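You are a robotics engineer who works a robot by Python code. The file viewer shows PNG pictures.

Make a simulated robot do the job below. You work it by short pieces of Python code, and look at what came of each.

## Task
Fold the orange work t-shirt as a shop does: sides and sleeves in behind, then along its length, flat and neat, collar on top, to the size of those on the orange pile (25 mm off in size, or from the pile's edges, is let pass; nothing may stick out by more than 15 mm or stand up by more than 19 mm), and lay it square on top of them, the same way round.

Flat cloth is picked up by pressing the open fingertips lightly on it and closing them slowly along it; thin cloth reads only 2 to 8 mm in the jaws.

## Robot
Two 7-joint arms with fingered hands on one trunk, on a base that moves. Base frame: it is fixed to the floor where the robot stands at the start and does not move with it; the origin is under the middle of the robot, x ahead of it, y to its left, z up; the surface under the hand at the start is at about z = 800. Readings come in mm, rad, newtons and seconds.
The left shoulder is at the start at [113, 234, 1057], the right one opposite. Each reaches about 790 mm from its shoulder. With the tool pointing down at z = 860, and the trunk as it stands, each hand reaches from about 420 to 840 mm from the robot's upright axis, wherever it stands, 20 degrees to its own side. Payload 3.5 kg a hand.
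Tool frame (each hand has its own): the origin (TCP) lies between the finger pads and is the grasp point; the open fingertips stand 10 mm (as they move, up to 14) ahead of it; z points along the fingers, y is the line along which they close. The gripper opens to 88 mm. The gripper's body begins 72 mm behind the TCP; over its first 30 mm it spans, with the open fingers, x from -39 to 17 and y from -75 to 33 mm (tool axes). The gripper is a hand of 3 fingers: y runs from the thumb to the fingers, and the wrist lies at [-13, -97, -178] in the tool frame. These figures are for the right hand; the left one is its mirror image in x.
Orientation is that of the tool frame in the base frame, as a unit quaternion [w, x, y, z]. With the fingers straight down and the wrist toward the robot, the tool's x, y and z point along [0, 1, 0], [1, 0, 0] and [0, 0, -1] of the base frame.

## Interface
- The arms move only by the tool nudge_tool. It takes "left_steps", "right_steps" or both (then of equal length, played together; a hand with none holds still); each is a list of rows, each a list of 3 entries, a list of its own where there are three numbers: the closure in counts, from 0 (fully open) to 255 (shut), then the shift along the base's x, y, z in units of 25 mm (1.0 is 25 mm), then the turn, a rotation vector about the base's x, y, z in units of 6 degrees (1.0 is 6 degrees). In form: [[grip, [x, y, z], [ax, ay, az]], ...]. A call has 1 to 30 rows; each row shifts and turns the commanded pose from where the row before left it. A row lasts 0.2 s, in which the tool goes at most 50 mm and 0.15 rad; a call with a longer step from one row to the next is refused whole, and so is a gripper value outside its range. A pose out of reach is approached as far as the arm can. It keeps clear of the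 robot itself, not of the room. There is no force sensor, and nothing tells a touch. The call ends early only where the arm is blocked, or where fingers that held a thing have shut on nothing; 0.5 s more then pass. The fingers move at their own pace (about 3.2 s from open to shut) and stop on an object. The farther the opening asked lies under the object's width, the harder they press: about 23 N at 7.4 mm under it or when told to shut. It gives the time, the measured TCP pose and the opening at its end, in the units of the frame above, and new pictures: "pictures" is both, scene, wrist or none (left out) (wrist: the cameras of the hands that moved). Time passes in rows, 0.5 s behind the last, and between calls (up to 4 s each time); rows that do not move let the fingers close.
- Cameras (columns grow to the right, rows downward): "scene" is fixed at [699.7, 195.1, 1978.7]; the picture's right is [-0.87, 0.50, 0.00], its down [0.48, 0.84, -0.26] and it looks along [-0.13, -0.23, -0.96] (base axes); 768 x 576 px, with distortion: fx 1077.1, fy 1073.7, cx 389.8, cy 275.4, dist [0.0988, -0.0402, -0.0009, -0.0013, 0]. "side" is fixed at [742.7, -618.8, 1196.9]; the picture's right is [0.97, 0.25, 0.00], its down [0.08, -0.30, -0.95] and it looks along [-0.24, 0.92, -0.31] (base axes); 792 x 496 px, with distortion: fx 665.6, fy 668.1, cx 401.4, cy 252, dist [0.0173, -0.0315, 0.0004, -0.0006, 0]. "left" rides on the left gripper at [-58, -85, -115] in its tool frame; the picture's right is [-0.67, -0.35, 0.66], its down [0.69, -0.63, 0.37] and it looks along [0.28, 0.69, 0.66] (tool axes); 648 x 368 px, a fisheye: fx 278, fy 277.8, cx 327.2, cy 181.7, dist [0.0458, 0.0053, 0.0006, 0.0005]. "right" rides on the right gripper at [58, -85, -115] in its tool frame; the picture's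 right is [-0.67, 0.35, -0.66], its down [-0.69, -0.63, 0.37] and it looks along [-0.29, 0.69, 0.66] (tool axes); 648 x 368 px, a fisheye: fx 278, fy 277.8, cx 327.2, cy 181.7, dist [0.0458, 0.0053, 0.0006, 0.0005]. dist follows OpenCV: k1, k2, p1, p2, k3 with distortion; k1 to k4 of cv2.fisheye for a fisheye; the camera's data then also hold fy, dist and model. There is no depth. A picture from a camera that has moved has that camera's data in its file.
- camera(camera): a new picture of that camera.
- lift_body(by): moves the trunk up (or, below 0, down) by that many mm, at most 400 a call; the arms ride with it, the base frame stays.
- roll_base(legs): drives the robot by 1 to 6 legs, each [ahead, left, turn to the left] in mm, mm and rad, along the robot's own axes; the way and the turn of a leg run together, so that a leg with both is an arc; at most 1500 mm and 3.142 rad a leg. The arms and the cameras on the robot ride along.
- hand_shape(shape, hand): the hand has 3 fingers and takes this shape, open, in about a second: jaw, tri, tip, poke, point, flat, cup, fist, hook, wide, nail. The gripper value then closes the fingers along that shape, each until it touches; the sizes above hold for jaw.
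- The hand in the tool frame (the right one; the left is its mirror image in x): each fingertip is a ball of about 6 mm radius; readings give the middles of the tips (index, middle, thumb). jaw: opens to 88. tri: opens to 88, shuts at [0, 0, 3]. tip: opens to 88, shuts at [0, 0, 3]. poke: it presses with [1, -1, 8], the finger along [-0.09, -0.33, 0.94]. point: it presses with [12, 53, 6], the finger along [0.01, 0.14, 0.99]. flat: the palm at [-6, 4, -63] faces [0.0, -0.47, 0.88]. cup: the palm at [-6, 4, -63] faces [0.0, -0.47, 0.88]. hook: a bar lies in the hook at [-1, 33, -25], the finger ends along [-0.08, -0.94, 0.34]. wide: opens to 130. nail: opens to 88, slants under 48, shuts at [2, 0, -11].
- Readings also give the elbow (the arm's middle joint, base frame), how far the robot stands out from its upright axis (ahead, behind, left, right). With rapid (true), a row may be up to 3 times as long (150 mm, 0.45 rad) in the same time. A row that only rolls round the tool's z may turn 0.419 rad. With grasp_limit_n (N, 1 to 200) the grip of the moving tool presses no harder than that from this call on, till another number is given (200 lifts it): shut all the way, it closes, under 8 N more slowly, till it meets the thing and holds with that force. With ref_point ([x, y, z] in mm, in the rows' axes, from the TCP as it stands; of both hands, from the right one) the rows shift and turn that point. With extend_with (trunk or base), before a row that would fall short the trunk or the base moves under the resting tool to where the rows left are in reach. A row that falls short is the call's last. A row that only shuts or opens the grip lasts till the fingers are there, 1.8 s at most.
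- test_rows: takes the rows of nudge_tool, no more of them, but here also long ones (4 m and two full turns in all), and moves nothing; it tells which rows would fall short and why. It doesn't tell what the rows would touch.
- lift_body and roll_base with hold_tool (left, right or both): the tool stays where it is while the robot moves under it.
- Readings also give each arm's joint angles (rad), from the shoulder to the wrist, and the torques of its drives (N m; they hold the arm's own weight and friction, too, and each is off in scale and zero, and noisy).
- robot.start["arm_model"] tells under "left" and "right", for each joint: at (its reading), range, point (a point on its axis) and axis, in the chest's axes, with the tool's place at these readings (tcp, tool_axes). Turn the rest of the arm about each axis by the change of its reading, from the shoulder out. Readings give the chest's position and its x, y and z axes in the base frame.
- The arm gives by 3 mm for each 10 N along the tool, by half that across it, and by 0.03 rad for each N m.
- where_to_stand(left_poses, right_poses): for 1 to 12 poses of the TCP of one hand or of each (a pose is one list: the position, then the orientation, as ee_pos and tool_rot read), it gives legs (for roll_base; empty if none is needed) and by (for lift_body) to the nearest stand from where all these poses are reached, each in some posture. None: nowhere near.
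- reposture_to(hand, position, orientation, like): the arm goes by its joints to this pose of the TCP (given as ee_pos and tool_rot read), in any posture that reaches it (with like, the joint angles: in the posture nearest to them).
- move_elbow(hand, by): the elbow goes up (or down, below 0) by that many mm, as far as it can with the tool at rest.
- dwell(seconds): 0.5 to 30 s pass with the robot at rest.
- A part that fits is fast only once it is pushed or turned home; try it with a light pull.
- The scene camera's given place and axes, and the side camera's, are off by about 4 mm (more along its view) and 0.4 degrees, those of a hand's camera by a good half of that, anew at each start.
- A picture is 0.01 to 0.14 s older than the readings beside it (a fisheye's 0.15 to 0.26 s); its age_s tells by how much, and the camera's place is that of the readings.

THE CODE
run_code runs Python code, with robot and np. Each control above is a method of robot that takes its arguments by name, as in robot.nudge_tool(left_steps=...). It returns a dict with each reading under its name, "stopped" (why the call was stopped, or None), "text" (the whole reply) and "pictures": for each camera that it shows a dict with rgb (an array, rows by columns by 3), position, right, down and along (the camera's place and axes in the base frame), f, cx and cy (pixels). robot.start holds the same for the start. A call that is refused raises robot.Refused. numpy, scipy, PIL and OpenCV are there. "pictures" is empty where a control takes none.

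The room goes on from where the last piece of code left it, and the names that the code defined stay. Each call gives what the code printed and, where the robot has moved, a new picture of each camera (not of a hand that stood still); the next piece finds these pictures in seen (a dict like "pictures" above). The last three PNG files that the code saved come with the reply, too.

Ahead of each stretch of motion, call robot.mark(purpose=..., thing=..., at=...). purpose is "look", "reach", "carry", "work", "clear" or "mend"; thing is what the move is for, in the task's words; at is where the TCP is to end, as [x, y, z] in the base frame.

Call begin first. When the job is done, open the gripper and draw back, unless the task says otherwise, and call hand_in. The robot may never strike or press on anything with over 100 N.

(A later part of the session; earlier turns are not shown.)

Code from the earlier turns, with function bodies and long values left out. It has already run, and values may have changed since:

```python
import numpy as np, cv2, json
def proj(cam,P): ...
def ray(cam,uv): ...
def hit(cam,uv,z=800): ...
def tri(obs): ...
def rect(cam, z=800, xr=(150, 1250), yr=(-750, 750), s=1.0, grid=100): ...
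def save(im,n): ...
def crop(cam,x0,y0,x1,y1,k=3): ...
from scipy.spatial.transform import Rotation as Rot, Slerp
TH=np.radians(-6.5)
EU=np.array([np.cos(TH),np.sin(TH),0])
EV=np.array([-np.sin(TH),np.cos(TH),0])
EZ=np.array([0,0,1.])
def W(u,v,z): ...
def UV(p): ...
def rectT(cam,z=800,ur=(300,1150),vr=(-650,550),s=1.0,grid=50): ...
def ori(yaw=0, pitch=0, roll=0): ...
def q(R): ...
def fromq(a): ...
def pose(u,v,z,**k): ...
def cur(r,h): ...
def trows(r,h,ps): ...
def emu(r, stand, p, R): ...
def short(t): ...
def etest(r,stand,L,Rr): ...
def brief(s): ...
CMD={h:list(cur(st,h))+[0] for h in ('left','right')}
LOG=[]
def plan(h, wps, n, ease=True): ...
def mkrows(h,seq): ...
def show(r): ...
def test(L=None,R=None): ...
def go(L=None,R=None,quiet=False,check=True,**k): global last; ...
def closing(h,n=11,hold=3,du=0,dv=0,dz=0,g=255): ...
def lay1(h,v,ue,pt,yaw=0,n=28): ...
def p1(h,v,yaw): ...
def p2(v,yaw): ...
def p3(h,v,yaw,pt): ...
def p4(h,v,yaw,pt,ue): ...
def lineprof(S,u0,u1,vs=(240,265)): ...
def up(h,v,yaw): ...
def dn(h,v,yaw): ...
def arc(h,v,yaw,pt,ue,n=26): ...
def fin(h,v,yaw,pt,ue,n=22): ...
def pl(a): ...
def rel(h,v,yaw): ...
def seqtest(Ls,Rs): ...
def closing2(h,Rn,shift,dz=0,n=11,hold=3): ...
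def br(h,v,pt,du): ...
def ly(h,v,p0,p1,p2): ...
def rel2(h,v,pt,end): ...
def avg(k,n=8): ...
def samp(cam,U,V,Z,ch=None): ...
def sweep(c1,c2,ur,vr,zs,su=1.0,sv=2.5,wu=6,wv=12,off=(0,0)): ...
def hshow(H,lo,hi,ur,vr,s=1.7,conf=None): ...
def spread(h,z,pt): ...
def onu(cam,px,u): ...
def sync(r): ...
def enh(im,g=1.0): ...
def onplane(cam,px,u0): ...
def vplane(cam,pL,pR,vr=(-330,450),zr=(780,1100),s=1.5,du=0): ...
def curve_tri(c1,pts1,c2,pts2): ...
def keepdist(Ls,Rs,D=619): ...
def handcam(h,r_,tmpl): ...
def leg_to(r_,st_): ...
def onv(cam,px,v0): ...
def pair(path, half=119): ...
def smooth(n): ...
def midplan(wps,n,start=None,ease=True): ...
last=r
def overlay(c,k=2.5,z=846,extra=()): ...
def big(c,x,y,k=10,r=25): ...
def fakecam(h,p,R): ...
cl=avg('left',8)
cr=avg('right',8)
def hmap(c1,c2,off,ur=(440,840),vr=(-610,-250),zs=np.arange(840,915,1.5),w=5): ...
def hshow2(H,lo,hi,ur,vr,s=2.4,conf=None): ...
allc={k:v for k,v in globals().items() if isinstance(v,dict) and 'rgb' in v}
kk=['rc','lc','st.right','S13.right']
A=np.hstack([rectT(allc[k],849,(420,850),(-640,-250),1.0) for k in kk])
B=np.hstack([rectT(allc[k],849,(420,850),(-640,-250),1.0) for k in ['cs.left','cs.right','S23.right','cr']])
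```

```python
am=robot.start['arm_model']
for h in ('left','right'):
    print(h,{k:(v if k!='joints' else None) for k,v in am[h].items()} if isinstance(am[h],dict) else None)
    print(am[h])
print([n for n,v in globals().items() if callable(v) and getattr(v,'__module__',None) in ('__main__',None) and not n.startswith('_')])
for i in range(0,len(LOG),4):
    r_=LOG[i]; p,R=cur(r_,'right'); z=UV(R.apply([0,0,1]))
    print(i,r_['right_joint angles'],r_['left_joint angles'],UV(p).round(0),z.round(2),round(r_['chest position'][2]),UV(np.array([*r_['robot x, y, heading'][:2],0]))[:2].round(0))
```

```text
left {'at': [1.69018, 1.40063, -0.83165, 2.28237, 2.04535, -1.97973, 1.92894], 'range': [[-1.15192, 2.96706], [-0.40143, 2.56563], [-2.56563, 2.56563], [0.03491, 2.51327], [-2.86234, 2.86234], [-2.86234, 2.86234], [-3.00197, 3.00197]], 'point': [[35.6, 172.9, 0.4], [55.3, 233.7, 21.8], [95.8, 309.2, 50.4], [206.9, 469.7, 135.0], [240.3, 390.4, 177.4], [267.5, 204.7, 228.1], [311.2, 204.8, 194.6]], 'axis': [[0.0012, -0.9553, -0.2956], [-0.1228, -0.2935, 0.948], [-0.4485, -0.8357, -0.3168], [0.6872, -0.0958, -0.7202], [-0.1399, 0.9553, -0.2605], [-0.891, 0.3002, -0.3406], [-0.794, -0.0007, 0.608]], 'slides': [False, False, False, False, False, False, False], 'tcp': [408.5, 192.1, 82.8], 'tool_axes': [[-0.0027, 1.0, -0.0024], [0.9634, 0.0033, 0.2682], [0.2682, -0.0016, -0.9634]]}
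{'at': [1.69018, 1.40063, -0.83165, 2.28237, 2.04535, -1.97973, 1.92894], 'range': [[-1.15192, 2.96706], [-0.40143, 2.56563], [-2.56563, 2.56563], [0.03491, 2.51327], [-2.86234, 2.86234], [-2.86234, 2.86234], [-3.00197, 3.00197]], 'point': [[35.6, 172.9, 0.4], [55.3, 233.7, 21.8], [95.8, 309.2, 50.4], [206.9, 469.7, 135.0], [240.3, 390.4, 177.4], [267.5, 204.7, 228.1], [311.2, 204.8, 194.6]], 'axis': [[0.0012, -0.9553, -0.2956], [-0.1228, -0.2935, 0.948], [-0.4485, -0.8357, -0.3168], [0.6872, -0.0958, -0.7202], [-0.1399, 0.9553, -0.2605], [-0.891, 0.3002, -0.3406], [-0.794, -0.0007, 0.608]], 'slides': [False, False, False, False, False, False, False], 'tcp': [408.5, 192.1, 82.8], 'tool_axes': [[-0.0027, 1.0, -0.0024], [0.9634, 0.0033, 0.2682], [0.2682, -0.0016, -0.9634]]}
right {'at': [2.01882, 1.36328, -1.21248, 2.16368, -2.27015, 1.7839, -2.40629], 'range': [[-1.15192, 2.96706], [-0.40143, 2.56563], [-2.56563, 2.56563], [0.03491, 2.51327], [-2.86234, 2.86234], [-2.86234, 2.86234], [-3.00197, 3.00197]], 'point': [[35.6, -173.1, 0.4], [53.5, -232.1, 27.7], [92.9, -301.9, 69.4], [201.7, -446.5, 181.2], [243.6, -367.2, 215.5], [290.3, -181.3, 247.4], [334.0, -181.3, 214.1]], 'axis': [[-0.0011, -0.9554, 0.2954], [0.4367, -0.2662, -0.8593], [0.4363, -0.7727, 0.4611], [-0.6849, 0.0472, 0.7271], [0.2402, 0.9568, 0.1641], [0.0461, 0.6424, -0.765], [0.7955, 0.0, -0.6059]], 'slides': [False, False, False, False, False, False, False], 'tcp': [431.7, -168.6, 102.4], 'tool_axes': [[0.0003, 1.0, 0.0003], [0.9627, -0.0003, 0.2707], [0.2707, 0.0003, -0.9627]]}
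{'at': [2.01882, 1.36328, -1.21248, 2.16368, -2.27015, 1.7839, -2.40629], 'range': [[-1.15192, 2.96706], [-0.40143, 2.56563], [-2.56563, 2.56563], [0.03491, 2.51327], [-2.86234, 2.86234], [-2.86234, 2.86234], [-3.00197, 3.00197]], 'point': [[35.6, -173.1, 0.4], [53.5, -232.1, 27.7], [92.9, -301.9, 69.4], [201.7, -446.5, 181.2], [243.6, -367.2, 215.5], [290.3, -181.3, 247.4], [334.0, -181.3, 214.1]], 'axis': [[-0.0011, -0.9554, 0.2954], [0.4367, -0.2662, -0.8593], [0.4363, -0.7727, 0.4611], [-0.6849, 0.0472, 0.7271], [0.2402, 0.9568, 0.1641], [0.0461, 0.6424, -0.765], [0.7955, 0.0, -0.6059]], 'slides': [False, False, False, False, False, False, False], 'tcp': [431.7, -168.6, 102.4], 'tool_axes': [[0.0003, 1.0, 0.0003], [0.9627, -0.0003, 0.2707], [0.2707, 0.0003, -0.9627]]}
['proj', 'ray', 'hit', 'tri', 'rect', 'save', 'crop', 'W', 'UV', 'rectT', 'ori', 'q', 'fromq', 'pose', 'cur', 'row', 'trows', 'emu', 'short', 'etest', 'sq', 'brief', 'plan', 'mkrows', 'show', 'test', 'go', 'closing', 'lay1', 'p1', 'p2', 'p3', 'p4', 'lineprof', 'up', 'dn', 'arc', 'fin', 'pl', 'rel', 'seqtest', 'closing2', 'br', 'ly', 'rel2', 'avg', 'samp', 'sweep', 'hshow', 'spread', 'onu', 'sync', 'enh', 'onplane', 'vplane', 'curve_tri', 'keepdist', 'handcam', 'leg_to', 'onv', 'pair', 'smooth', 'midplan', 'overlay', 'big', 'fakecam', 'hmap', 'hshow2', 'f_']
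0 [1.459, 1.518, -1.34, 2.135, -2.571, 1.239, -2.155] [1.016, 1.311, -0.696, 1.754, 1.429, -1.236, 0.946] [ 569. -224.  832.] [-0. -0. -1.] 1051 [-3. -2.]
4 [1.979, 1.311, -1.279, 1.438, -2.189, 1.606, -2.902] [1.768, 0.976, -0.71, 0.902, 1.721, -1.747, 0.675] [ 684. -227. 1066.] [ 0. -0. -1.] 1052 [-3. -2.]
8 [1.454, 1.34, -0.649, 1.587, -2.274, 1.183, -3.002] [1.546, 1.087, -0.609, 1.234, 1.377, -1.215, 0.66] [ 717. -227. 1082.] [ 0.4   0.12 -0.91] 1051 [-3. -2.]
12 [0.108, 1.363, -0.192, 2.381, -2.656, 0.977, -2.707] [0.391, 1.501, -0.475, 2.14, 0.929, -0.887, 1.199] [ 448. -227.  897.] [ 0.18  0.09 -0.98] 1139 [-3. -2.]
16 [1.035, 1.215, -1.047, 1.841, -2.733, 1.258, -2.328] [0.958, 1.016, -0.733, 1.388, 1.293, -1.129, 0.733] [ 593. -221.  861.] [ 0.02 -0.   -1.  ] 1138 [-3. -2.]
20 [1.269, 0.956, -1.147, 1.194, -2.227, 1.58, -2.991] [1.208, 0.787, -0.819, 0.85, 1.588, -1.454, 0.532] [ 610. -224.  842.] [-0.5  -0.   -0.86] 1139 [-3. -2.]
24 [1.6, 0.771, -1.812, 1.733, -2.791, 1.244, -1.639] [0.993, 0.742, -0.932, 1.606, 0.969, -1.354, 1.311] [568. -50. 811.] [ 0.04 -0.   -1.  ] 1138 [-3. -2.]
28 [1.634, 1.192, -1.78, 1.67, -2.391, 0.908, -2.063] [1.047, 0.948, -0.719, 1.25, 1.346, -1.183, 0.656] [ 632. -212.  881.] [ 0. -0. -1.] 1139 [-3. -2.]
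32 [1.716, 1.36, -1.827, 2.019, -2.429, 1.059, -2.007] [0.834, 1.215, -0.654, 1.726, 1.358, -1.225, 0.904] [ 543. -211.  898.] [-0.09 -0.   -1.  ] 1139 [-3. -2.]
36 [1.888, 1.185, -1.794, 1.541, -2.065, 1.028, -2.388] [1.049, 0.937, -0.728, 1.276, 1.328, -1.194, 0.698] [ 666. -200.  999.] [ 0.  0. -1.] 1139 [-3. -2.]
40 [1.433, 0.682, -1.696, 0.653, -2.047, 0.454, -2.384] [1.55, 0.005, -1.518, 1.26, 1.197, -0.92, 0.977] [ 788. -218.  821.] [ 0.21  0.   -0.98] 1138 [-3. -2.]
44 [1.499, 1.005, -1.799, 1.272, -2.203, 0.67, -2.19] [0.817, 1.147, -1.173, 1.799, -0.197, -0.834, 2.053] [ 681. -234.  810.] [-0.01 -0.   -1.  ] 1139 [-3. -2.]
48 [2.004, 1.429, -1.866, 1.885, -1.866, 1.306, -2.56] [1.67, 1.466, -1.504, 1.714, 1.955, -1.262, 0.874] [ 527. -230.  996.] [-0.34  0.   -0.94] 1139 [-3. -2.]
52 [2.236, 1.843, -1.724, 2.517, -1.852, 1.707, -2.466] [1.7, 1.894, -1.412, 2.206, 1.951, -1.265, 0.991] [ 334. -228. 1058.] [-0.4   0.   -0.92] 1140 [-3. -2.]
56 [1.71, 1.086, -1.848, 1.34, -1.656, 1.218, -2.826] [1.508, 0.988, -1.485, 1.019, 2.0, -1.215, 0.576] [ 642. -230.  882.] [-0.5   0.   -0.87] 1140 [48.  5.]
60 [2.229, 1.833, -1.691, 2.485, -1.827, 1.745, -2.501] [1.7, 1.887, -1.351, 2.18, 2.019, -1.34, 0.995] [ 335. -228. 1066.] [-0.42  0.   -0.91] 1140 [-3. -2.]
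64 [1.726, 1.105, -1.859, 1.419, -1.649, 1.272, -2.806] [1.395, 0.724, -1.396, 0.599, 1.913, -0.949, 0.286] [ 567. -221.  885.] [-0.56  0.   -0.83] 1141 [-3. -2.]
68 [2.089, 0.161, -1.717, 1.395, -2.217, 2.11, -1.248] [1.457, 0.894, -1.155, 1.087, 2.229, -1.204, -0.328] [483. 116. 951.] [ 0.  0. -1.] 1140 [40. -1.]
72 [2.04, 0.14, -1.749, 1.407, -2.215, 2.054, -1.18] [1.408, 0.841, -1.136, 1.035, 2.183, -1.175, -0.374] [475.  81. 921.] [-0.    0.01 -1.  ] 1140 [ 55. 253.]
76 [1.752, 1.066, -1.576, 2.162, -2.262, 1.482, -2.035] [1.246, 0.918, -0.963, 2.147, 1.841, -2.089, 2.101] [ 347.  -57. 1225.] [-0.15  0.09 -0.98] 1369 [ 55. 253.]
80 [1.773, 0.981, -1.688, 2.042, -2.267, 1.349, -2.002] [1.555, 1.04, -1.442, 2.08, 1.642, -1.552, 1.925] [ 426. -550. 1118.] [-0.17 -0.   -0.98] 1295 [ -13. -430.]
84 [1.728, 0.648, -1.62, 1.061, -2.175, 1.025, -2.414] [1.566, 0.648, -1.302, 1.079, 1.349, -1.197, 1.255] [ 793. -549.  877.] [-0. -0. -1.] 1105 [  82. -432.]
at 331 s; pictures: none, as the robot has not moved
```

```python
from scipy.optimize import least_squares
def fk_chest(h,qq):
    m=am[h]; Rm=np.eye(3); t=np.zeros(3); pts=[]
    for i in range(7):
        a=np.array(m['axis'][i]);a=a/np.linalg.norm(a);p=np.array(m['point'][i]); Ri=Rot.from_rotvec(a*(qq[i]-m['at'][i])).as_matrix()
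        pts.append(Rm@p+t)
        t=t+Rm@(p-Ri@p); Rm=Rm@Ri
    return Rm@np.array(m['tcp'])+t, Rm@np.array(m['tool_axes']).T, np.array(pts)
CH={}
for r_ in LOG:
    bx,by,bh=r_['robot x, y, heading']; Rb=Rot.from_euler('z',-bh)
    cp=Rb.apply(np.array(r_['chest position'])-[bx,by,0]); ax=Rb.apply(np.array(r_['chest axes']))
    CH.setdefault(int(round(cp[2]/8)*8),[]).append((cp[2],cp[0],np.degrees(np.arcsin(-ax[0,2]))))
tab=np.array(sorted(tuple(np.mean(v,0)) for v in CH.values())); print(tab.round(1))
def chest_of(stand,cz):
    if cz>=tab[0,0]: x=np.interp(cz,tab[:,0],tab[:,1]); a=np.interp(cz,tab[:,0],tab[:,2])
    else: x=tab[0,1]+(tab[0,0]-cz)*0.5; a=tab[0,2]+(tab[0,0]-cz)*0.085
    Rz=Rot.from_euler('z',TH+np.radians(stand[2]))
    return W(stand[0],stand[1],0)+Rz.apply([x,0,cz]), (Rz*Rot.from_euler('y',np.radians(a))).as_matrix()
def ik(h,stand,cz,p,R,q0,w=0.3):
    cp,Cm=chest_of(stand,cz); pt=Cm.T@(p-cp); Rt=Cm.T@R.as_matrix(); rg=np.array(am[h]['range']); q0=np.clip(q0,rg[:,0]+.02,rg[:,1]-.02)
    def res(x):
        a,B,_=fk_chest(h,x); return np.r_[a-pt,200*Rot.from_matrix(B@Rt.T).as_rotvec(),w*(x-q0)]
    s=least_squares(res,q0,bounds=(rg[:,0]+.01,rg[:,1]-.01)); e=np.linalg.norm(s.fun[:6]); pts=fk_chest(h,s.x)[2]
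    return s.x,e,UV(cp+pts[3]@Cm.T)
a,B,_=fk_chest('right',last['right_joint angles']); Cm=np.array(last['chest axes']).T
print(np.array(last['chest position'])+Cm@a,last['right_ee_pos'])
qR=np.array(last['right_joint angles']);qL=np.array(last['left_joint angles'])
cases=[('grip',(-70,-432,0),1105,(500,-577,885,5,25)),('high',(-70,-432,0),1370,(480,-590,1480,0,40)),('hang',(-150,60,0),1140,(380,-85,1100,0,40)),('lay',(105,60,0),1040,(975,-85,825,0,30)),('hem',(0,60,0),1140,(360,-150,812,90,0)),('edge',(-200,60,0),1050,(340,-50,805,0,70)),('sleeve',(105,60,0),1050,(850,150,812,60,0))]
for nm,st_,cz,ps in cases:
    for lab,q0 in (('now',qR),('mirror',qL)):
        x,e,el=ik('right',st_,cz,W(*ps[:3]),ori(*ps[3:]),q0); print(nm,lab,x.round(2),round(e,1),el.round(0))
```

```text
[[ 1.0511e+03  5.6000e+01  1.5500e+01]
 [ 1.0522e+03  5.6900e+01  1.5500e+01]
 [ 1.1050e+03  3.2900e+01  1.1200e+01]
 [ 1.1389e+03  2.1600e+01  8.8000e+00]
 [ 1.1404e+03  2.1200e+01  8.7000e+00]
 [ 1.2531e+03 -1.1000e+01  2.7000e+00]
 [ 1.2952e+03 -1.7700e+01  1.4000e+00]
 [ 1.3157e+03 -2.4400e+01  8.0000e-01]
 [ 1.3696e+03 -2.5300e+01  2.0000e-01]]
[ 466.16619708 -640.51386704 1036.4377801 ] [470.0, -640.6, 1033.9]
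grip now [ 2.3   0.73 -2.44  1.99 -2.85  0.98 -1.06] 40.1 [ 277. -716. 1275.]
grip mirror [ 1.28  1.07 -1.31  2.1   0.61 -1.41  1.98] 0.0 [ 242. -868. 1065.]
high now [ 2.    1.22 -1.53  1.97 -2.74  1.33 -2.03] 0.0 [ 145. -850. 1546.]
high mirror [ 1.72  1.17 -1.16  1.96  1.16 -1.51  1.77] 0.0 [ 170. -857. 1498.]
hang now [ 2.77  0.77 -2.56  2.28 -2.85  1.19 -0.97] 25.9 [  81. -213. 1422.]
hang mirror [ 1.53  1.19 -1.19  2.37  0.91 -1.82  2.18] 0.0 [ 147. -381. 1185.]
lay now [ 1.69  0.3  -1.58  0.2  -2.25  0.32 -2.28] 2.6 [ 520. -135.  986.]
lay mirror [ 1.7   0.3  -1.63  0.2   1.09 -0.32  1.03] 2.6 [ 520. -135.  986.]
hem now [ 1.94  1.16 -2.56  2.08 -2.82 -0.27 -2.23] 0.0 [ 297. -364. 1241.]
hem mirror [ 0.7   1.33 -0.95  2.1   1.97 -0.97 -0.64] 0.0 [ 188. -450. 1074.]
edge now [ 0.14  0.04 -0.19  1.73 -2.85 -0.56 -2.99] 73.4 [-119. -184.  738.]
edge mirror [ 1.28  0.76 -1.8   1.97 -0.02 -2.35  2.89] 0.0 [ 158. -306.  927.]
sleeve now [ 1.93  0.32 -1.9   0.89 -1.57  0.4  -2.99] 74.8 [ 519. -124. 1069.]
sleeve mirror [ 1.81  0.07 -1.53  0.2   2.44 -0.91 -0.5 ] 37.3 [ 499.  -61. 1021.]
at 331 s; pictures: none, as the robot has not moved
```

```python
def chain(h,q0,cases):
    x=np.array(q0)
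    for st_,cz,ps in cases:
        x,e,el=ik(h,st_,cz,W(*ps[:3]),ori(*ps[3:]),x); print(h[0],st_,cz,ps,x.round(2),round(e,1),el.round(0))
    return x
S0=(83,-432,0)
for cz in (1300,1370):
    chain('right',qL,[(S0,cz,(490,-580,1080,5,15)),(S0,cz,(482,-577,897,5,25)),(S0,cz,(516,-577,882,5,25)),(S0,cz,(620,-590,1100,0,30)),(S0,cz,(600,-597,1300,0,35)),(S0,cz,(540,-597,1500,0,40))])
    chain('left',qL,[(S0,cz,(462,-297,895,0,25)),(S0,cz,(498,-297,878,0,25)),(S0,cz,(540,-265,1500,0,40))])
```

```text
r (83, -432, 0) 1300 (490, -580, 1080, 5, 15) [ 1.15  1.11 -1.38  2.44  0.86 -1.69  2.17] 0.0 [ 327. -886. 1282.]
r (83, -432, 0) 1300 (482, -577, 897, 5, 25) [ 0.84  0.84 -1.73  2.02  0.06 -1.58  2.43] 0.0 [ 312. -851. 1164.]
r (83, -432, 0) 1300 (516, -577, 882, 5, 25) [ 0.88  0.8  -1.74  1.88  0.04 -1.45  2.43] 0.0 [ 324. -838. 1166.]
r (83, -432, 0) 1300 (620, -590, 1100, 0, 30) [ 1.3   1.03 -1.52  2.06  0.56 -1.46  2.2 ] 0.0 [ 354. -858. 1300.]
r (83, -432, 0) 1300 (600, -597, 1300, 0, 35) [ 1.66  1.25 -1.34  2.22  1.04 -1.54  2.02] 0.0 [ 317. -878. 1406.]
r (83, -432, 0) 1300 (540, -597, 1500, 0, 40) [ 2.05  1.33 -1.15  2.09  1.58 -1.7   1.8 ] 0.0 [ 271. -871. 1485.]
l (83, -432, 0) 1300 (462, -297, 895, 0, 25) [ 0.88  0.76 -1.81  2.04  0.21 -1.83  2.61] 0.0 [ 325.  -36. 1157.]
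l (83, -432, 0) 1300 (498, -297, 878, 0, 25) [ 0.93  0.72 -1.82  1.9   0.19 -1.68  2.61] 0.0 [ 338.  -49. 1163.]
l (83, -432, 0) 1300 (540, -265, 1500, 0, 40) [ 1.96  1.31 -1.02  2.09  1.58 -1.77  1.79] 0.0 [ 283.    7. 1472.]
r (83, -432, 0) 1370 (490, -580, 1080, 5, 15) [ 1.    1.02 -1.48  2.3   0.61 -1.59  2.16] 0.0 [ 318. -878. 1308.]
r (83, -432, 0) 1370 (482, -577, 897, 5, 25) [ 0.74  0.72 -1.76  1.74 -0.1  -1.44  2.49] 0.0 [ 296. -826. 1198.]
r (83, -432, 0) 1370 (516, -577, 882, 5, 25) [ 0.78  0.66 -1.77  1.59 -0.12 -1.32  2.51] 0.0 [ 309. -809. 1198.]
r (83, -432, 0) 1370 (620, -590, 1100, 0, 30) [ 1.17  0.92 -1.59  1.92  0.37 -1.4   2.27] 0.0 [ 352. -844. 1328.]
r (83, -432, 0) 1370 (600, -597, 1300, 0, 35) [ 1.5   1.19 -1.42  2.23  0.82 -1.54  2.13] 0.0 [ 325. -876. 1441.]
r (83, -432, 0) 1370 (540, -597, 1500, 0, 40) [ 1.91  1.36 -1.21  2.26  1.4  -1.66  1.94] 0.0 [ 271. -882. 1533.]
l (83, -432, 0) 1370 (462, -297, 895, 0, 25) [ 0.83  0.62 -1.91  1.76  0.11 -1.7   2.72] 0.0 [ 318.  -66. 1201.]
l (83, -432, 0) 1370 (498, -297, 878, 0, 25) [ 0.87  0.57 -1.93  1.6   0.09 -1.56  2.72] 0.0 [ 330.  -83. 1203.]
l (83, -432, 0) 1370 (540, -265, 1500, 0, 40) [ 1.92  1.37 -1.22  2.26  1.39 -1.65  1.94] 0.0 [ 268.   20. 1534.]
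at 331 s; pictures: none, as the robot has not moved
```

```python
robot.mark(purpose='mend',thing='orange work t-shirt: take it by both shoulders to refold the opened sides',at=W(505,-582,1060).tolist())
r=robot.lift_body(by=195); last=r; LOG.append(r); sync(r); show(r)
pR,RR=W(505,-582,1060),ori(5,15)
x,e,el=ik('right',S0,r['chest position'][2],pR,RR,[1.15,1.11,-1.38,2.4,0.86,-1.69,2.17]); print(x,e)
xq=RR.as_quat()
r=robot.reposture_to(hand='right',position=[float(a) for a in pR],orientation=[float(xq[3]),float(xq[0]),float(xq[1]),float(xq[2])],like=[float(a) for a in x]); last=r; LOG.append(r)
CMD['right'][0]=pR;CMD['right'][1]=RR; show(r); print(r['stopped'])
```

```text
left uvz [ 541.  -273.7 1227.8] err [0. 0. 0.] rot [0. 0. 0.] w 35.0 tips [[-5.4, 24.4, 3.8], [9.1, 24.1, 2.8], [0.4, -24.9, 3.2]] 
   q [1.642, 1.194, -1.288, 1.97, 1.937, -1.536, 1.389] tq [17.42, 1.92, 4.07, -0.69, -0.07, -0.04, 0.08]
right uvz [ 540.4 -583.3 1227.3] err [0. 0. 0.] rot [0. 0. 0.] w 37.0 tips [[4.6, 24.4, 2.9], [-8.9, 23.6, 3.8], [-0.3, -25.5, 2.4]] 
   q [1.768, 1.18, -1.443, 1.967, -2.03, 1.435, -2.581] tq [12.77, 2.07, 5.54, -2.81, -0.29, -0.22, -0.05]
t 334.2 stopped None chest [13.2, -437.7, 1305.6] base [33.0, -438.7, -0.116]
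[ 1.11013824  1.08637258 -1.41490851  2.34557297  0.76101407 -1.59590019
  2.1221362 ] 0.00018266053934152984
left uvz [ 540.5 -273.8 1228.9] err [-0.5 -0.1  1.1] rot [ 0.1 -0.1 -0. ] w 35.0 tips [[-5.4, 24.4, 3.8], [9.1, 24.1, 2.8], [0.4, -24.9, 3.2]] 
   q [1.642, 1.194, -1.286, 1.97, 1.939, -1.536, 1.388] tq [17.23, 1.32, 4.19, -0.97, -0.12, -0.03, 0.04]
right uvz [ 504.  -582.1 1059.9] err [-1.  -0.1 -0.1] rot [-0.1  0.   0. ] w 37.0 tips [[4.6, 24.4, 2.9], [-8.9, 23.6, 3.8], [-0.3, -25.5, 2.4]] 
   q [1.049, 1.073, -1.349, 2.361, 0.77, -1.639, 2.096] tq [10.55, 3.91, 5.06, 0.56, -0.58, -0.28, 0.07]
t 338.4 stopped None chest [12.7, -437.6, 1305.8] base [33.0, -438.7, -0.116]
None
at 338 s; pictures: scene, right, left, side
```

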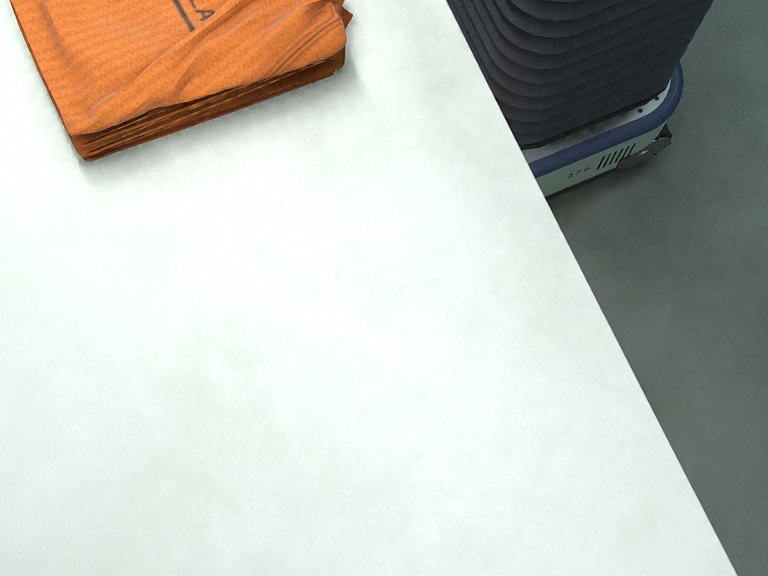

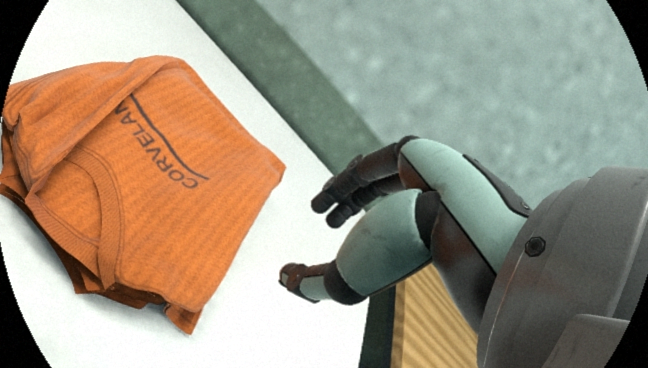

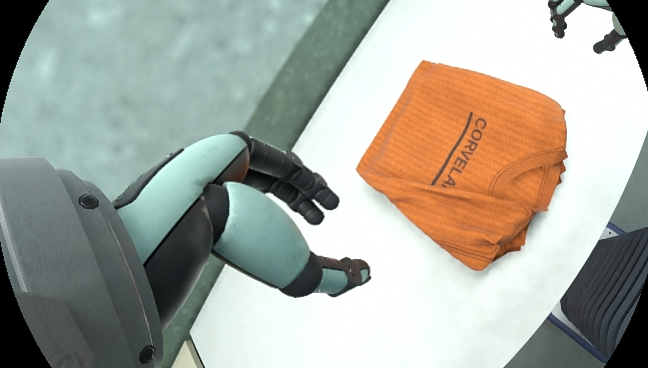

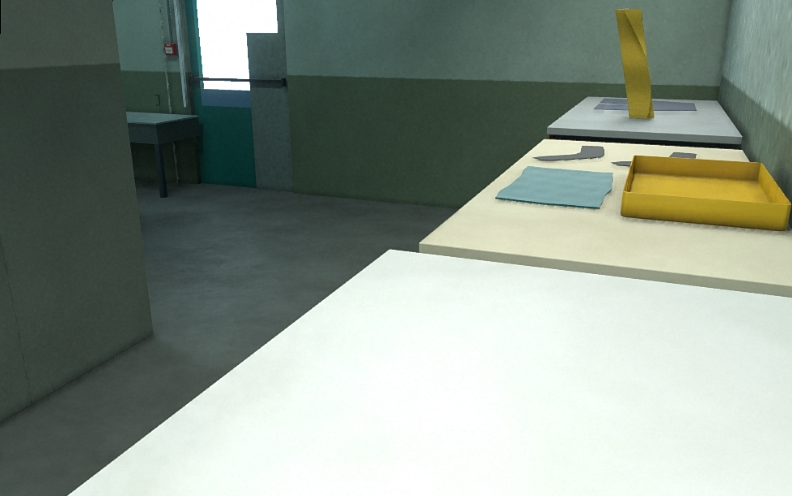

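```python
crA=avg('right',4)
Ls=plan('left',[(480,-290,1020,ori(-3,15),135),(458,-297,902,ori(0,25),135)],14)
Rs=plan('right',[(474,-577,902,ori(5,25),135)],14)
robot.mark(purpose='mend',thing='orange work t-shirt: reach for both shoulder corners',at=Rs[-1][0].tolist())
r=go(Ls,Rs)
clB=avg('left',4);crB=avg('right',4)
save(enh(crop(clB,260,100,648,368,3)),'a.png');save(enh(crop(crB,0,100,388,368,3)),'b.png')
```

```text
left uvz [ 458.  -297.   903.1] err [-0.   0.   1.1] rot [ 0.1  0.4 -0. ] w 40.0 tips [[-5.4, 25.9, 3.1], [9.3, 27.4, 3.1], [-0.4, -27.4, 2.8]] 
   q [0.792, 0.785, -1.717, 2.073, 0.164, -1.806, 2.519] tq [12.94, 1.36, 2.3, 2.91, -0.51, -0.3, 0.05]
right uvz [ 474.2 -577.3  901.9] err [ 0.2 -0.3 -0.1] rot [-0.1  0.3 -0.1] w 40.2 tips [[5.9, 27.4, 3.5], [-8.8, 25.9, 3.9], [-0.8, -26.7, 2.3]] 
   q [0.714, 0.852, -1.6, 2.047, 0.007, -1.552, 2.313] tq [9.17, 3.28, 3.59, 2.69, -0.57, -0.3, 0.04]
t 342.4 stopped None chest [12.0, -437.7, 1304.9] base [33.0, -438.7, -0.116]
at 342 s; pictures: scene, right, left, side, a.png, b.png
```

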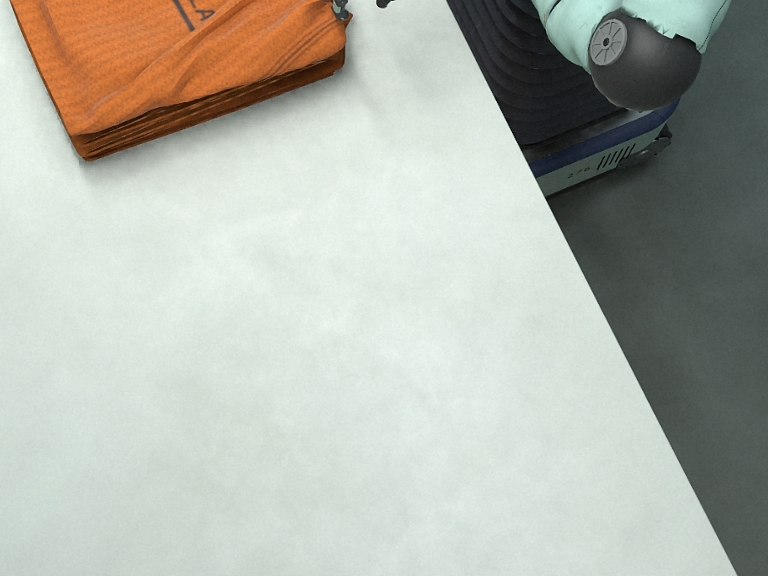

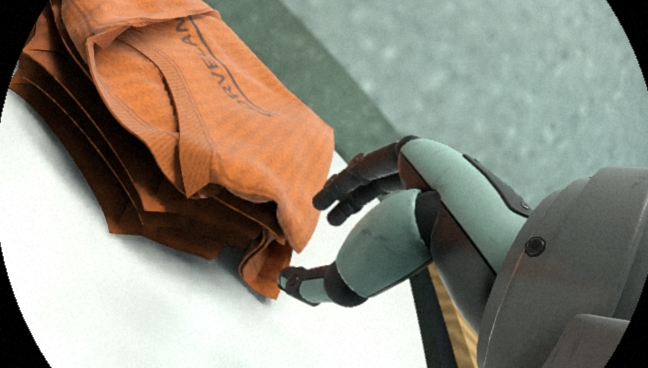

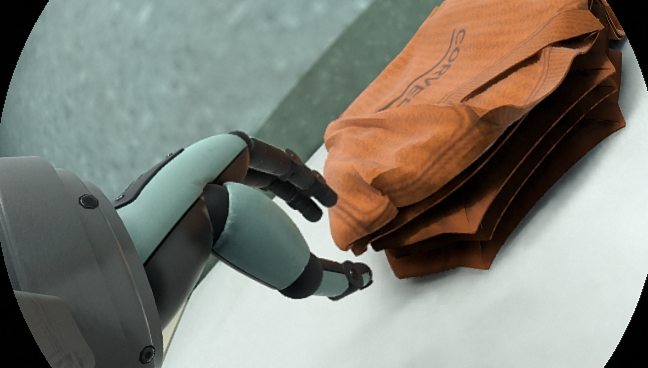

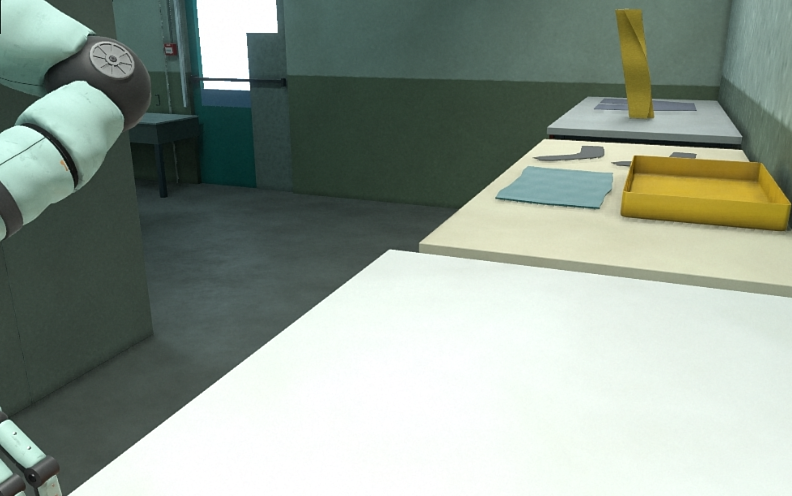

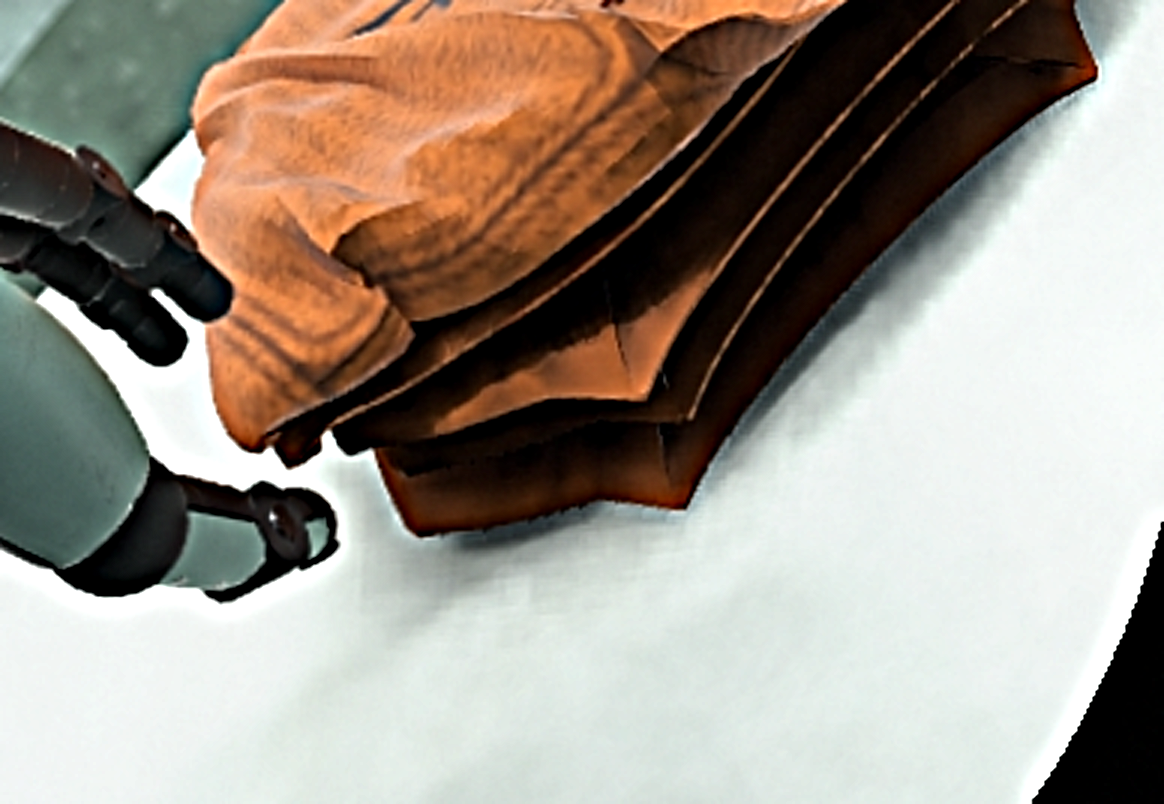

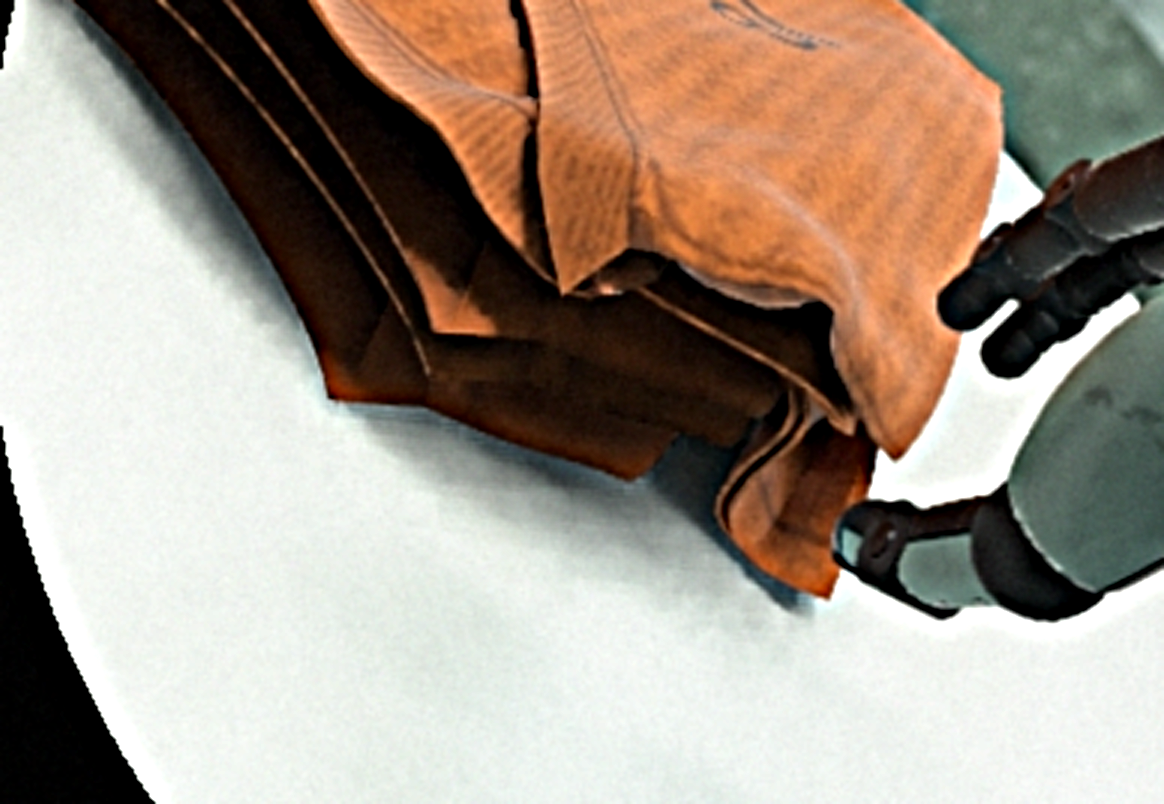

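```python
def frontv(cam,u,vr,zr,s=5,gam=0.6,grid=10):
    vs=np.arange(vr[1],vr[0],-1/s); zs_=np.arange(zr[1],zr[0],-1/s); V,Z=np.meshgrid(vs,zs_)
    P=u*EU+V[...,None]*EV+Z[...,None]*EZ; uv=proj(cam,P).astype(np.float32)
    src=cam['f32'] if 'f32' in cam else cam['rgb'].astype(np.float32)
    im=cv2.remap(np.ascontiguousarray(src),uv[...,0],uv[...,1],cv2.INTER_CUBIC); im=(255*(np.clip(im,0,255)/255)**gam).astype(np.uint8)
    if grid:
        ov=im.copy()
        for z in range(int(np.ceil(zr[0]/grid))*grid,zr[1],grid): cv2.line(ov,(0,int((zr[1]-z)*s)),(im.shape[1],int((zr[1]-z)*s)),(0,0,255),1)
        for v in range(int(np.ceil(vr[0]/grid/2))*grid*2,vr[1],grid*2): cv2.line(ov,(int((vr[1]-v)*s),0),(int((vr[1]-v)*s),im.shape[0]),(0,0,255),1)
        im=cv2.addWeighted(ov,0.25,im,0.75,0)
        for z in range(int(np.ceil(zr[0]/grid))*grid,zr[1],grid): cv2.putText(im,str(z),(2,int((zr[1]-z)*s)-1),0,0.4,(0,90,255),1)
        for v in range(int(np.ceil(vr[0]/grid/2))*grid*2,vr[1],grid*2): cv2.putText(im,str(v),(int((vr[1]-v)*s)+2,12),0,0.4,(0,90,255),1)
    return im
save(np.vstack([frontv(clB,484,(-450,-250),(790,910),6),frontv(crB,502,(-630,-430),(790,910),6)]),'a.png')
print(UV(np.array(clB['position'])),UV(np.array(crB['position'])))
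# triangulate with the same camera from above
def T(o): p,e=tri(o); print(UV(p).round(1),e)
pc=lambda c_,u,v,z: tuple(proj(c_,W(u,v,z)))
T([(cl,pc(cl,486,-299,885)),(clB,(260+316/3,100+386/3))])
T([(cl,pc(cl,487,-322,885)),(clB,(260+410/3,100+332/3))])
T([(cl,pc(cl,458,-346,885)),(clB,(260+645/3,100+400/3))])
T([(cr,(40+625/3.5,955/3.5)),(crB,(897/3,100+458/3))])
T([(cr,(40+612/3.5,1008/3.5)),(crB,(830/3,100+598/3))])
T([(cr,(40+320/3.5,822/3.5)),(crB,(562/3,100+292/3))])
```

```text
[ 333.4006612  -354.73828256  971.8       ] [ 344.00496632 -529.96421875  970.6       ]
[ 486.5 -298.1  876.4] [[-0.1, 0.4], [0.4, -0.6]]
[ 488.1 -321.6  869.3] [[-0.3, 0.8], [0.8, -1.0]]
[ 456.7 -350.5  837.3] [[-0.4, 0.9], [1.0, -1.3]]
[ 515.6 -598.3  858.1] [[-0.2, -0.5], [0.5, 0.5]]
[ 507.8 -618.5  812.7] [[-0.1, -0.2], [0.2, 0.2]]
[ 464.8 -514.4  864.6] [[-0.0, -0.1], [0.1, 0.1]]
at 342 s; pictures: a.png
```

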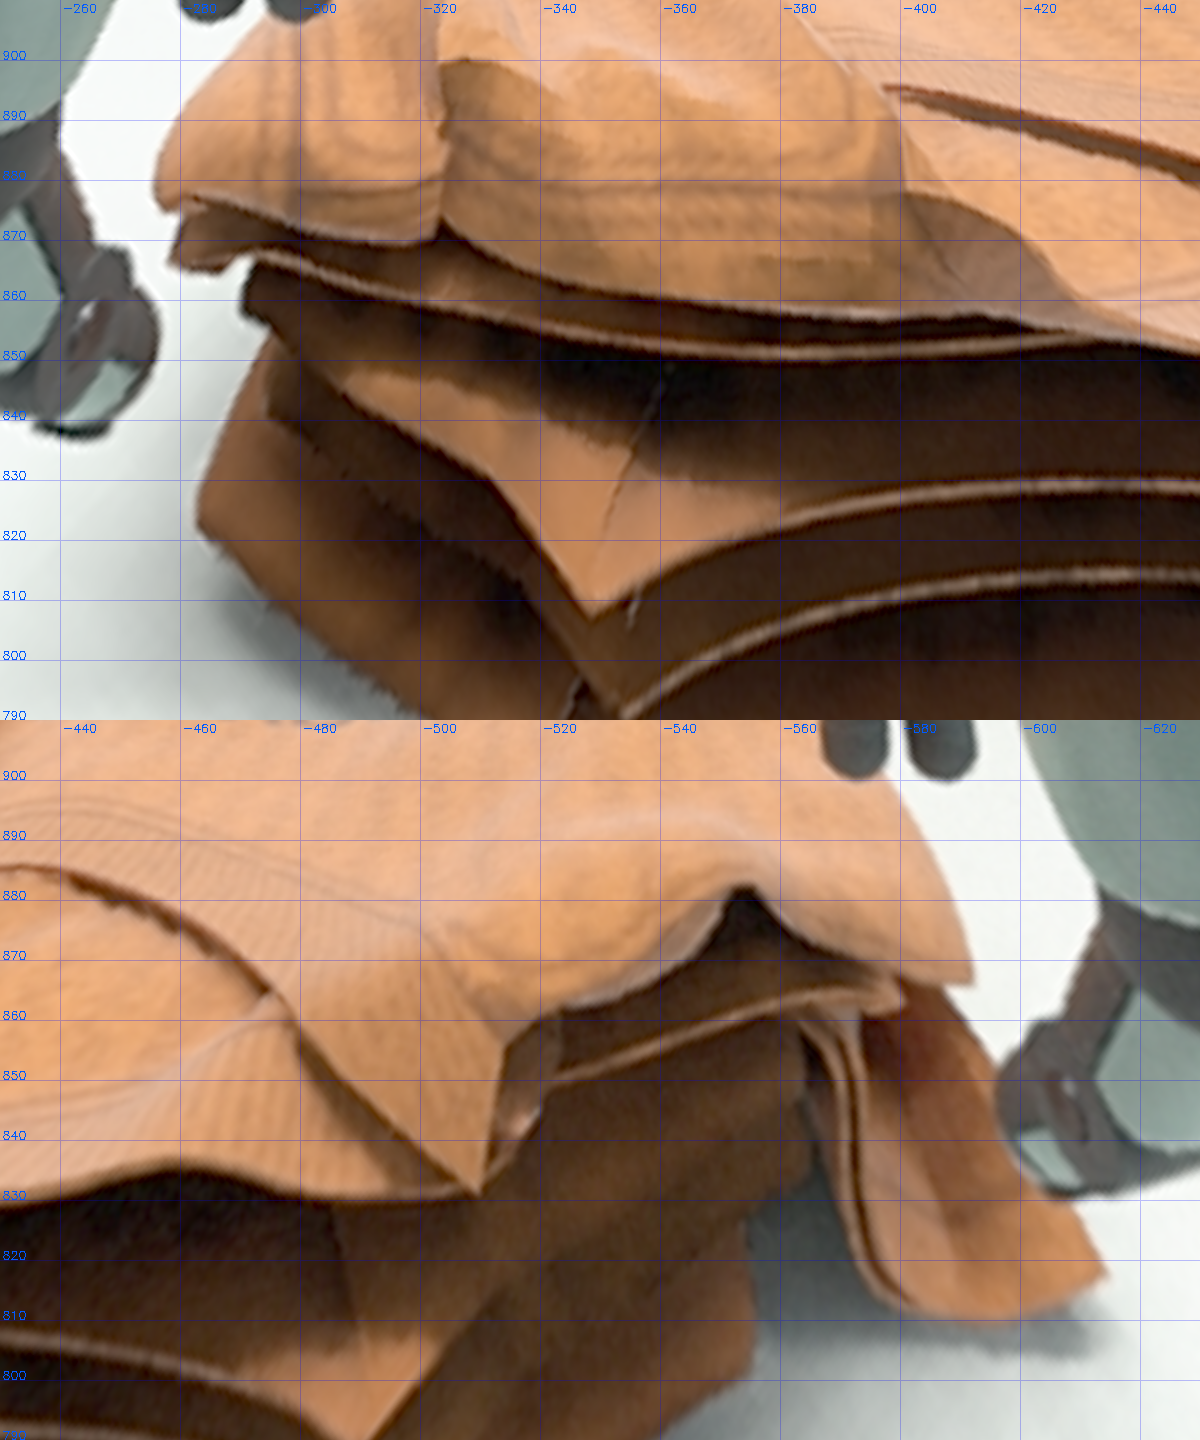

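```python
RL,RR=ori(0,35),ori(5,35)
Ls=plan('left',[(488,-298,891,RL,135,4),(505,-298,889,RL,135,7),(516,-298,889,RL,135,11)],11,ease=False)
Rs=plan('right',[(503,-552,893,RR,135,4),(528,-552,892,RR,135,7),(538,-573,895,RR,135,11)],11,ease=False)
robot.mark(purpose='mend',thing='orange work t-shirt: grip both shoulders',at=W(523,-574,884).tolist())
r=go(Ls,Rs)
if r:
    clB=avg('left',3);crB=avg('right',3)
    save(np.vstack([enh(crop(clB,250,150,520,368,3)),enh(crop(crB,130,150,400,368,3))]),'a.png')
```

```text
left uvz [ 515.9 -297.6  890.5] err [-0.1  0.4  1.5] rot [ 0.1  0.3 -0.1] w 40.0 tips [[-5.4, 25.9, 3.1], [9.3, 27.4, 3.1], [-0.4, -27.4, 2.8]] 
   q [0.822, 0.705, -1.747, 1.826, -0.016, -1.721, 2.602] tq [13.17, 2.16, 2.49, 2.78, -0.5, -0.44, 0.07]
right uvz [ 538.3 -572.7  895. ] err [0.3 0.3 0. ] rot [ 0.   0.1 -0.1] w 40.9 tips [[5.9, 27.4, 3.5], [-9.3, 26.9, 4.1], [-0.8, -26.7, 2.3]] 
   q [0.749, 0.759, -1.604, 1.792, -0.195, -1.449, 2.414] tq [9.53, 3.68, 3.81, 1.43, -0.6, -0.31, 0.08]
t 344.9 stopped None chest [12.2, -438.0, 1305.3] base [33.0, -438.7, -0.116]
at 345 s; pictures: scene, right, left, side, a.png
```

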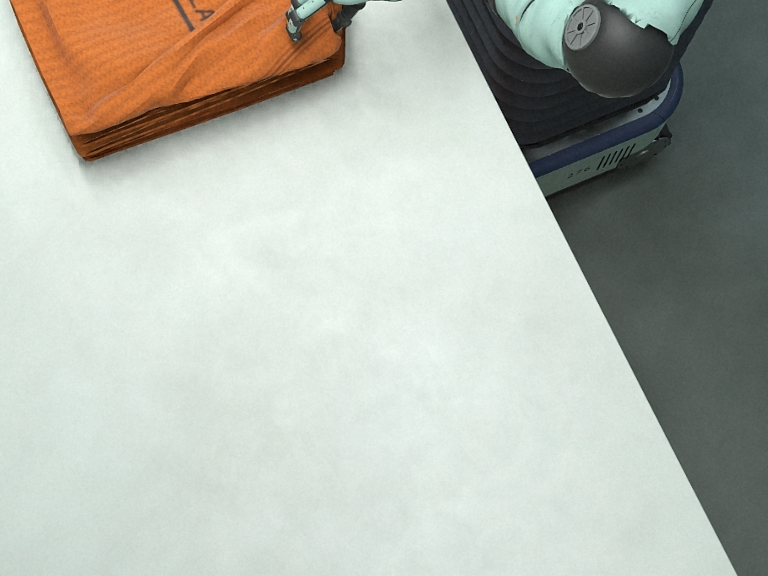

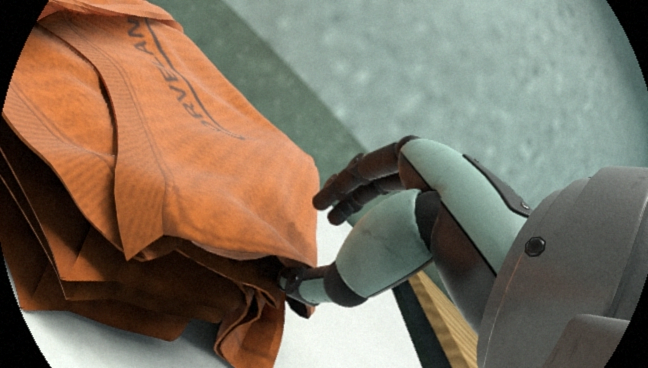

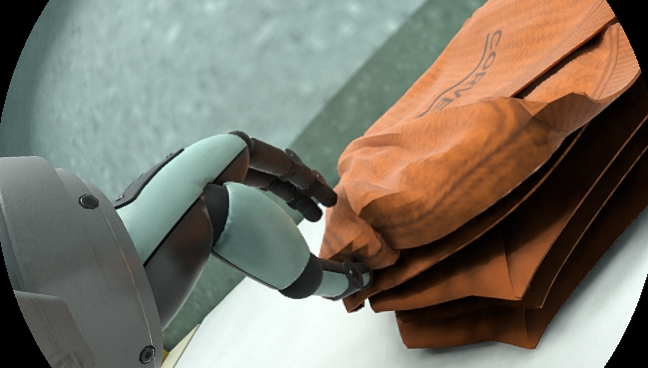

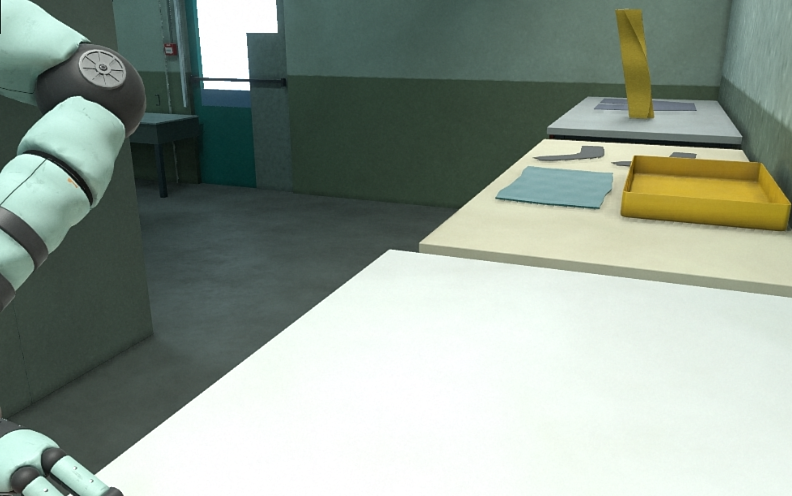

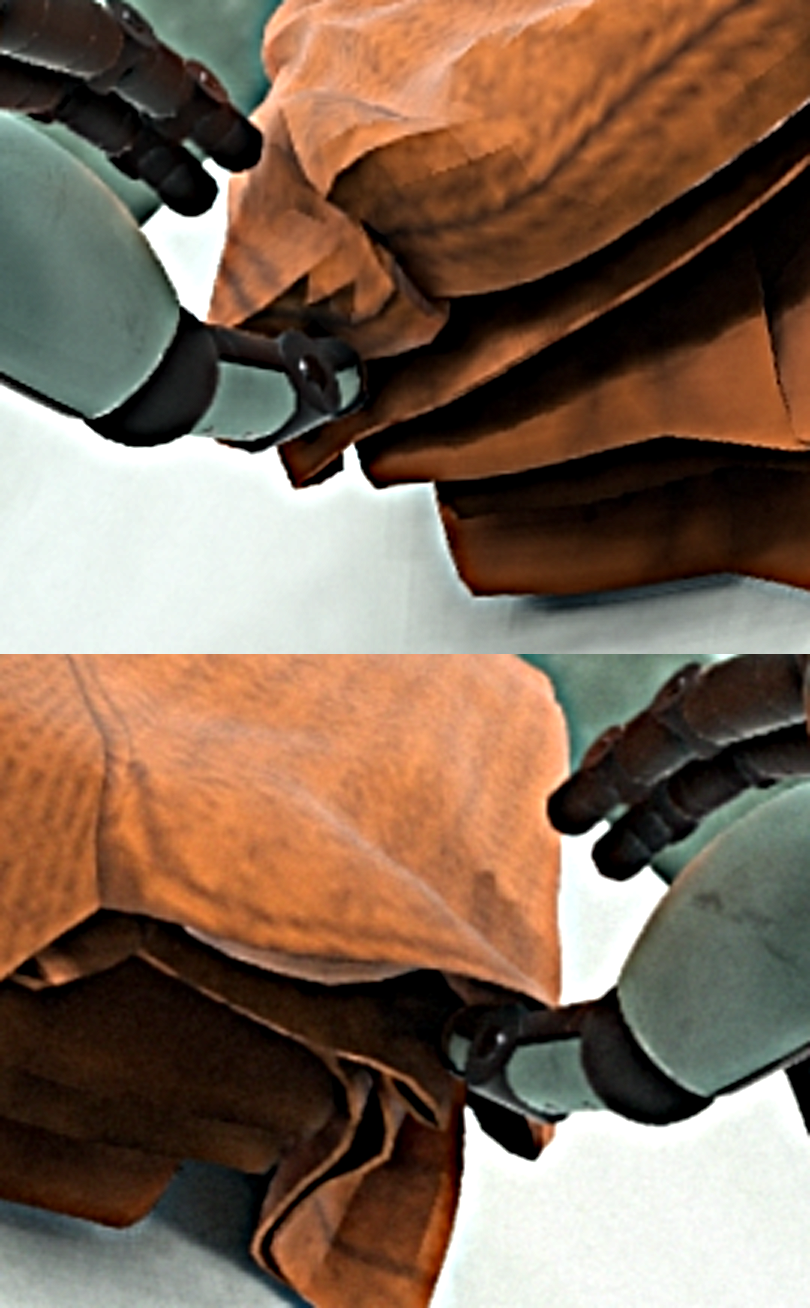

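```python
Ls=closing('left',9,3,du=-13,dz=-8); Rs=closing('right',9,3,du=-13,dz=-9)
for k in range(1,5):
    Ls.append((Ls[11][0]+W(3*k,1.5*k,11*k),RL,255)); Rs.append((Rs[11][0]+W(3*k,-0.5*k,11*k),RR,255))
r=go(Ls,Rs)
if r:
    clB=avg('left',3);crB=avg('right',3)
    save(np.vstack([enh(crop(clB,250,120,560,368,3)),enh(crop(crB,90,120,400,368,3))]),'a.png')
```

```text
left uvz [ 515.  -290.3  926. ] err [-0.   1.7  1. ] rot [ 0.1  0.3 -0.1] w 2.5 tips [[-5.3, 10.0, 3.7], [10.0, 2.8, 0.3], [-1.5, -0.3, -0.1]] 
   q [0.859, 0.785, -1.721, 1.965, 0.042, -1.763, 2.564] tq [13.08, 1.57, 2.65, 2.39, -0.6, -0.45, 0.11]
right uvz [ 537.7 -574.5  930.3] err [0.7 0.5 0.3] rot [ 0.   0.3 -0.1] w 0.0 tips [[5.6, 0.1, 3.1], [-9.8, -1.0, 4.0], [-1.4, -9.3, 3.1]] 
   q [0.784, 0.826, -1.576, 1.923, -0.115, -1.494, 2.363] tq [10.65, 4.28, 4.17, 1.82, -0.53, -0.38, 0.03]
t 348.6 stopped None chest [12.4, -437.6, 1305.1] base [33.0, -438.7, -0.116]
at 350 s; pictures: scene, right, left, side, a.png
```

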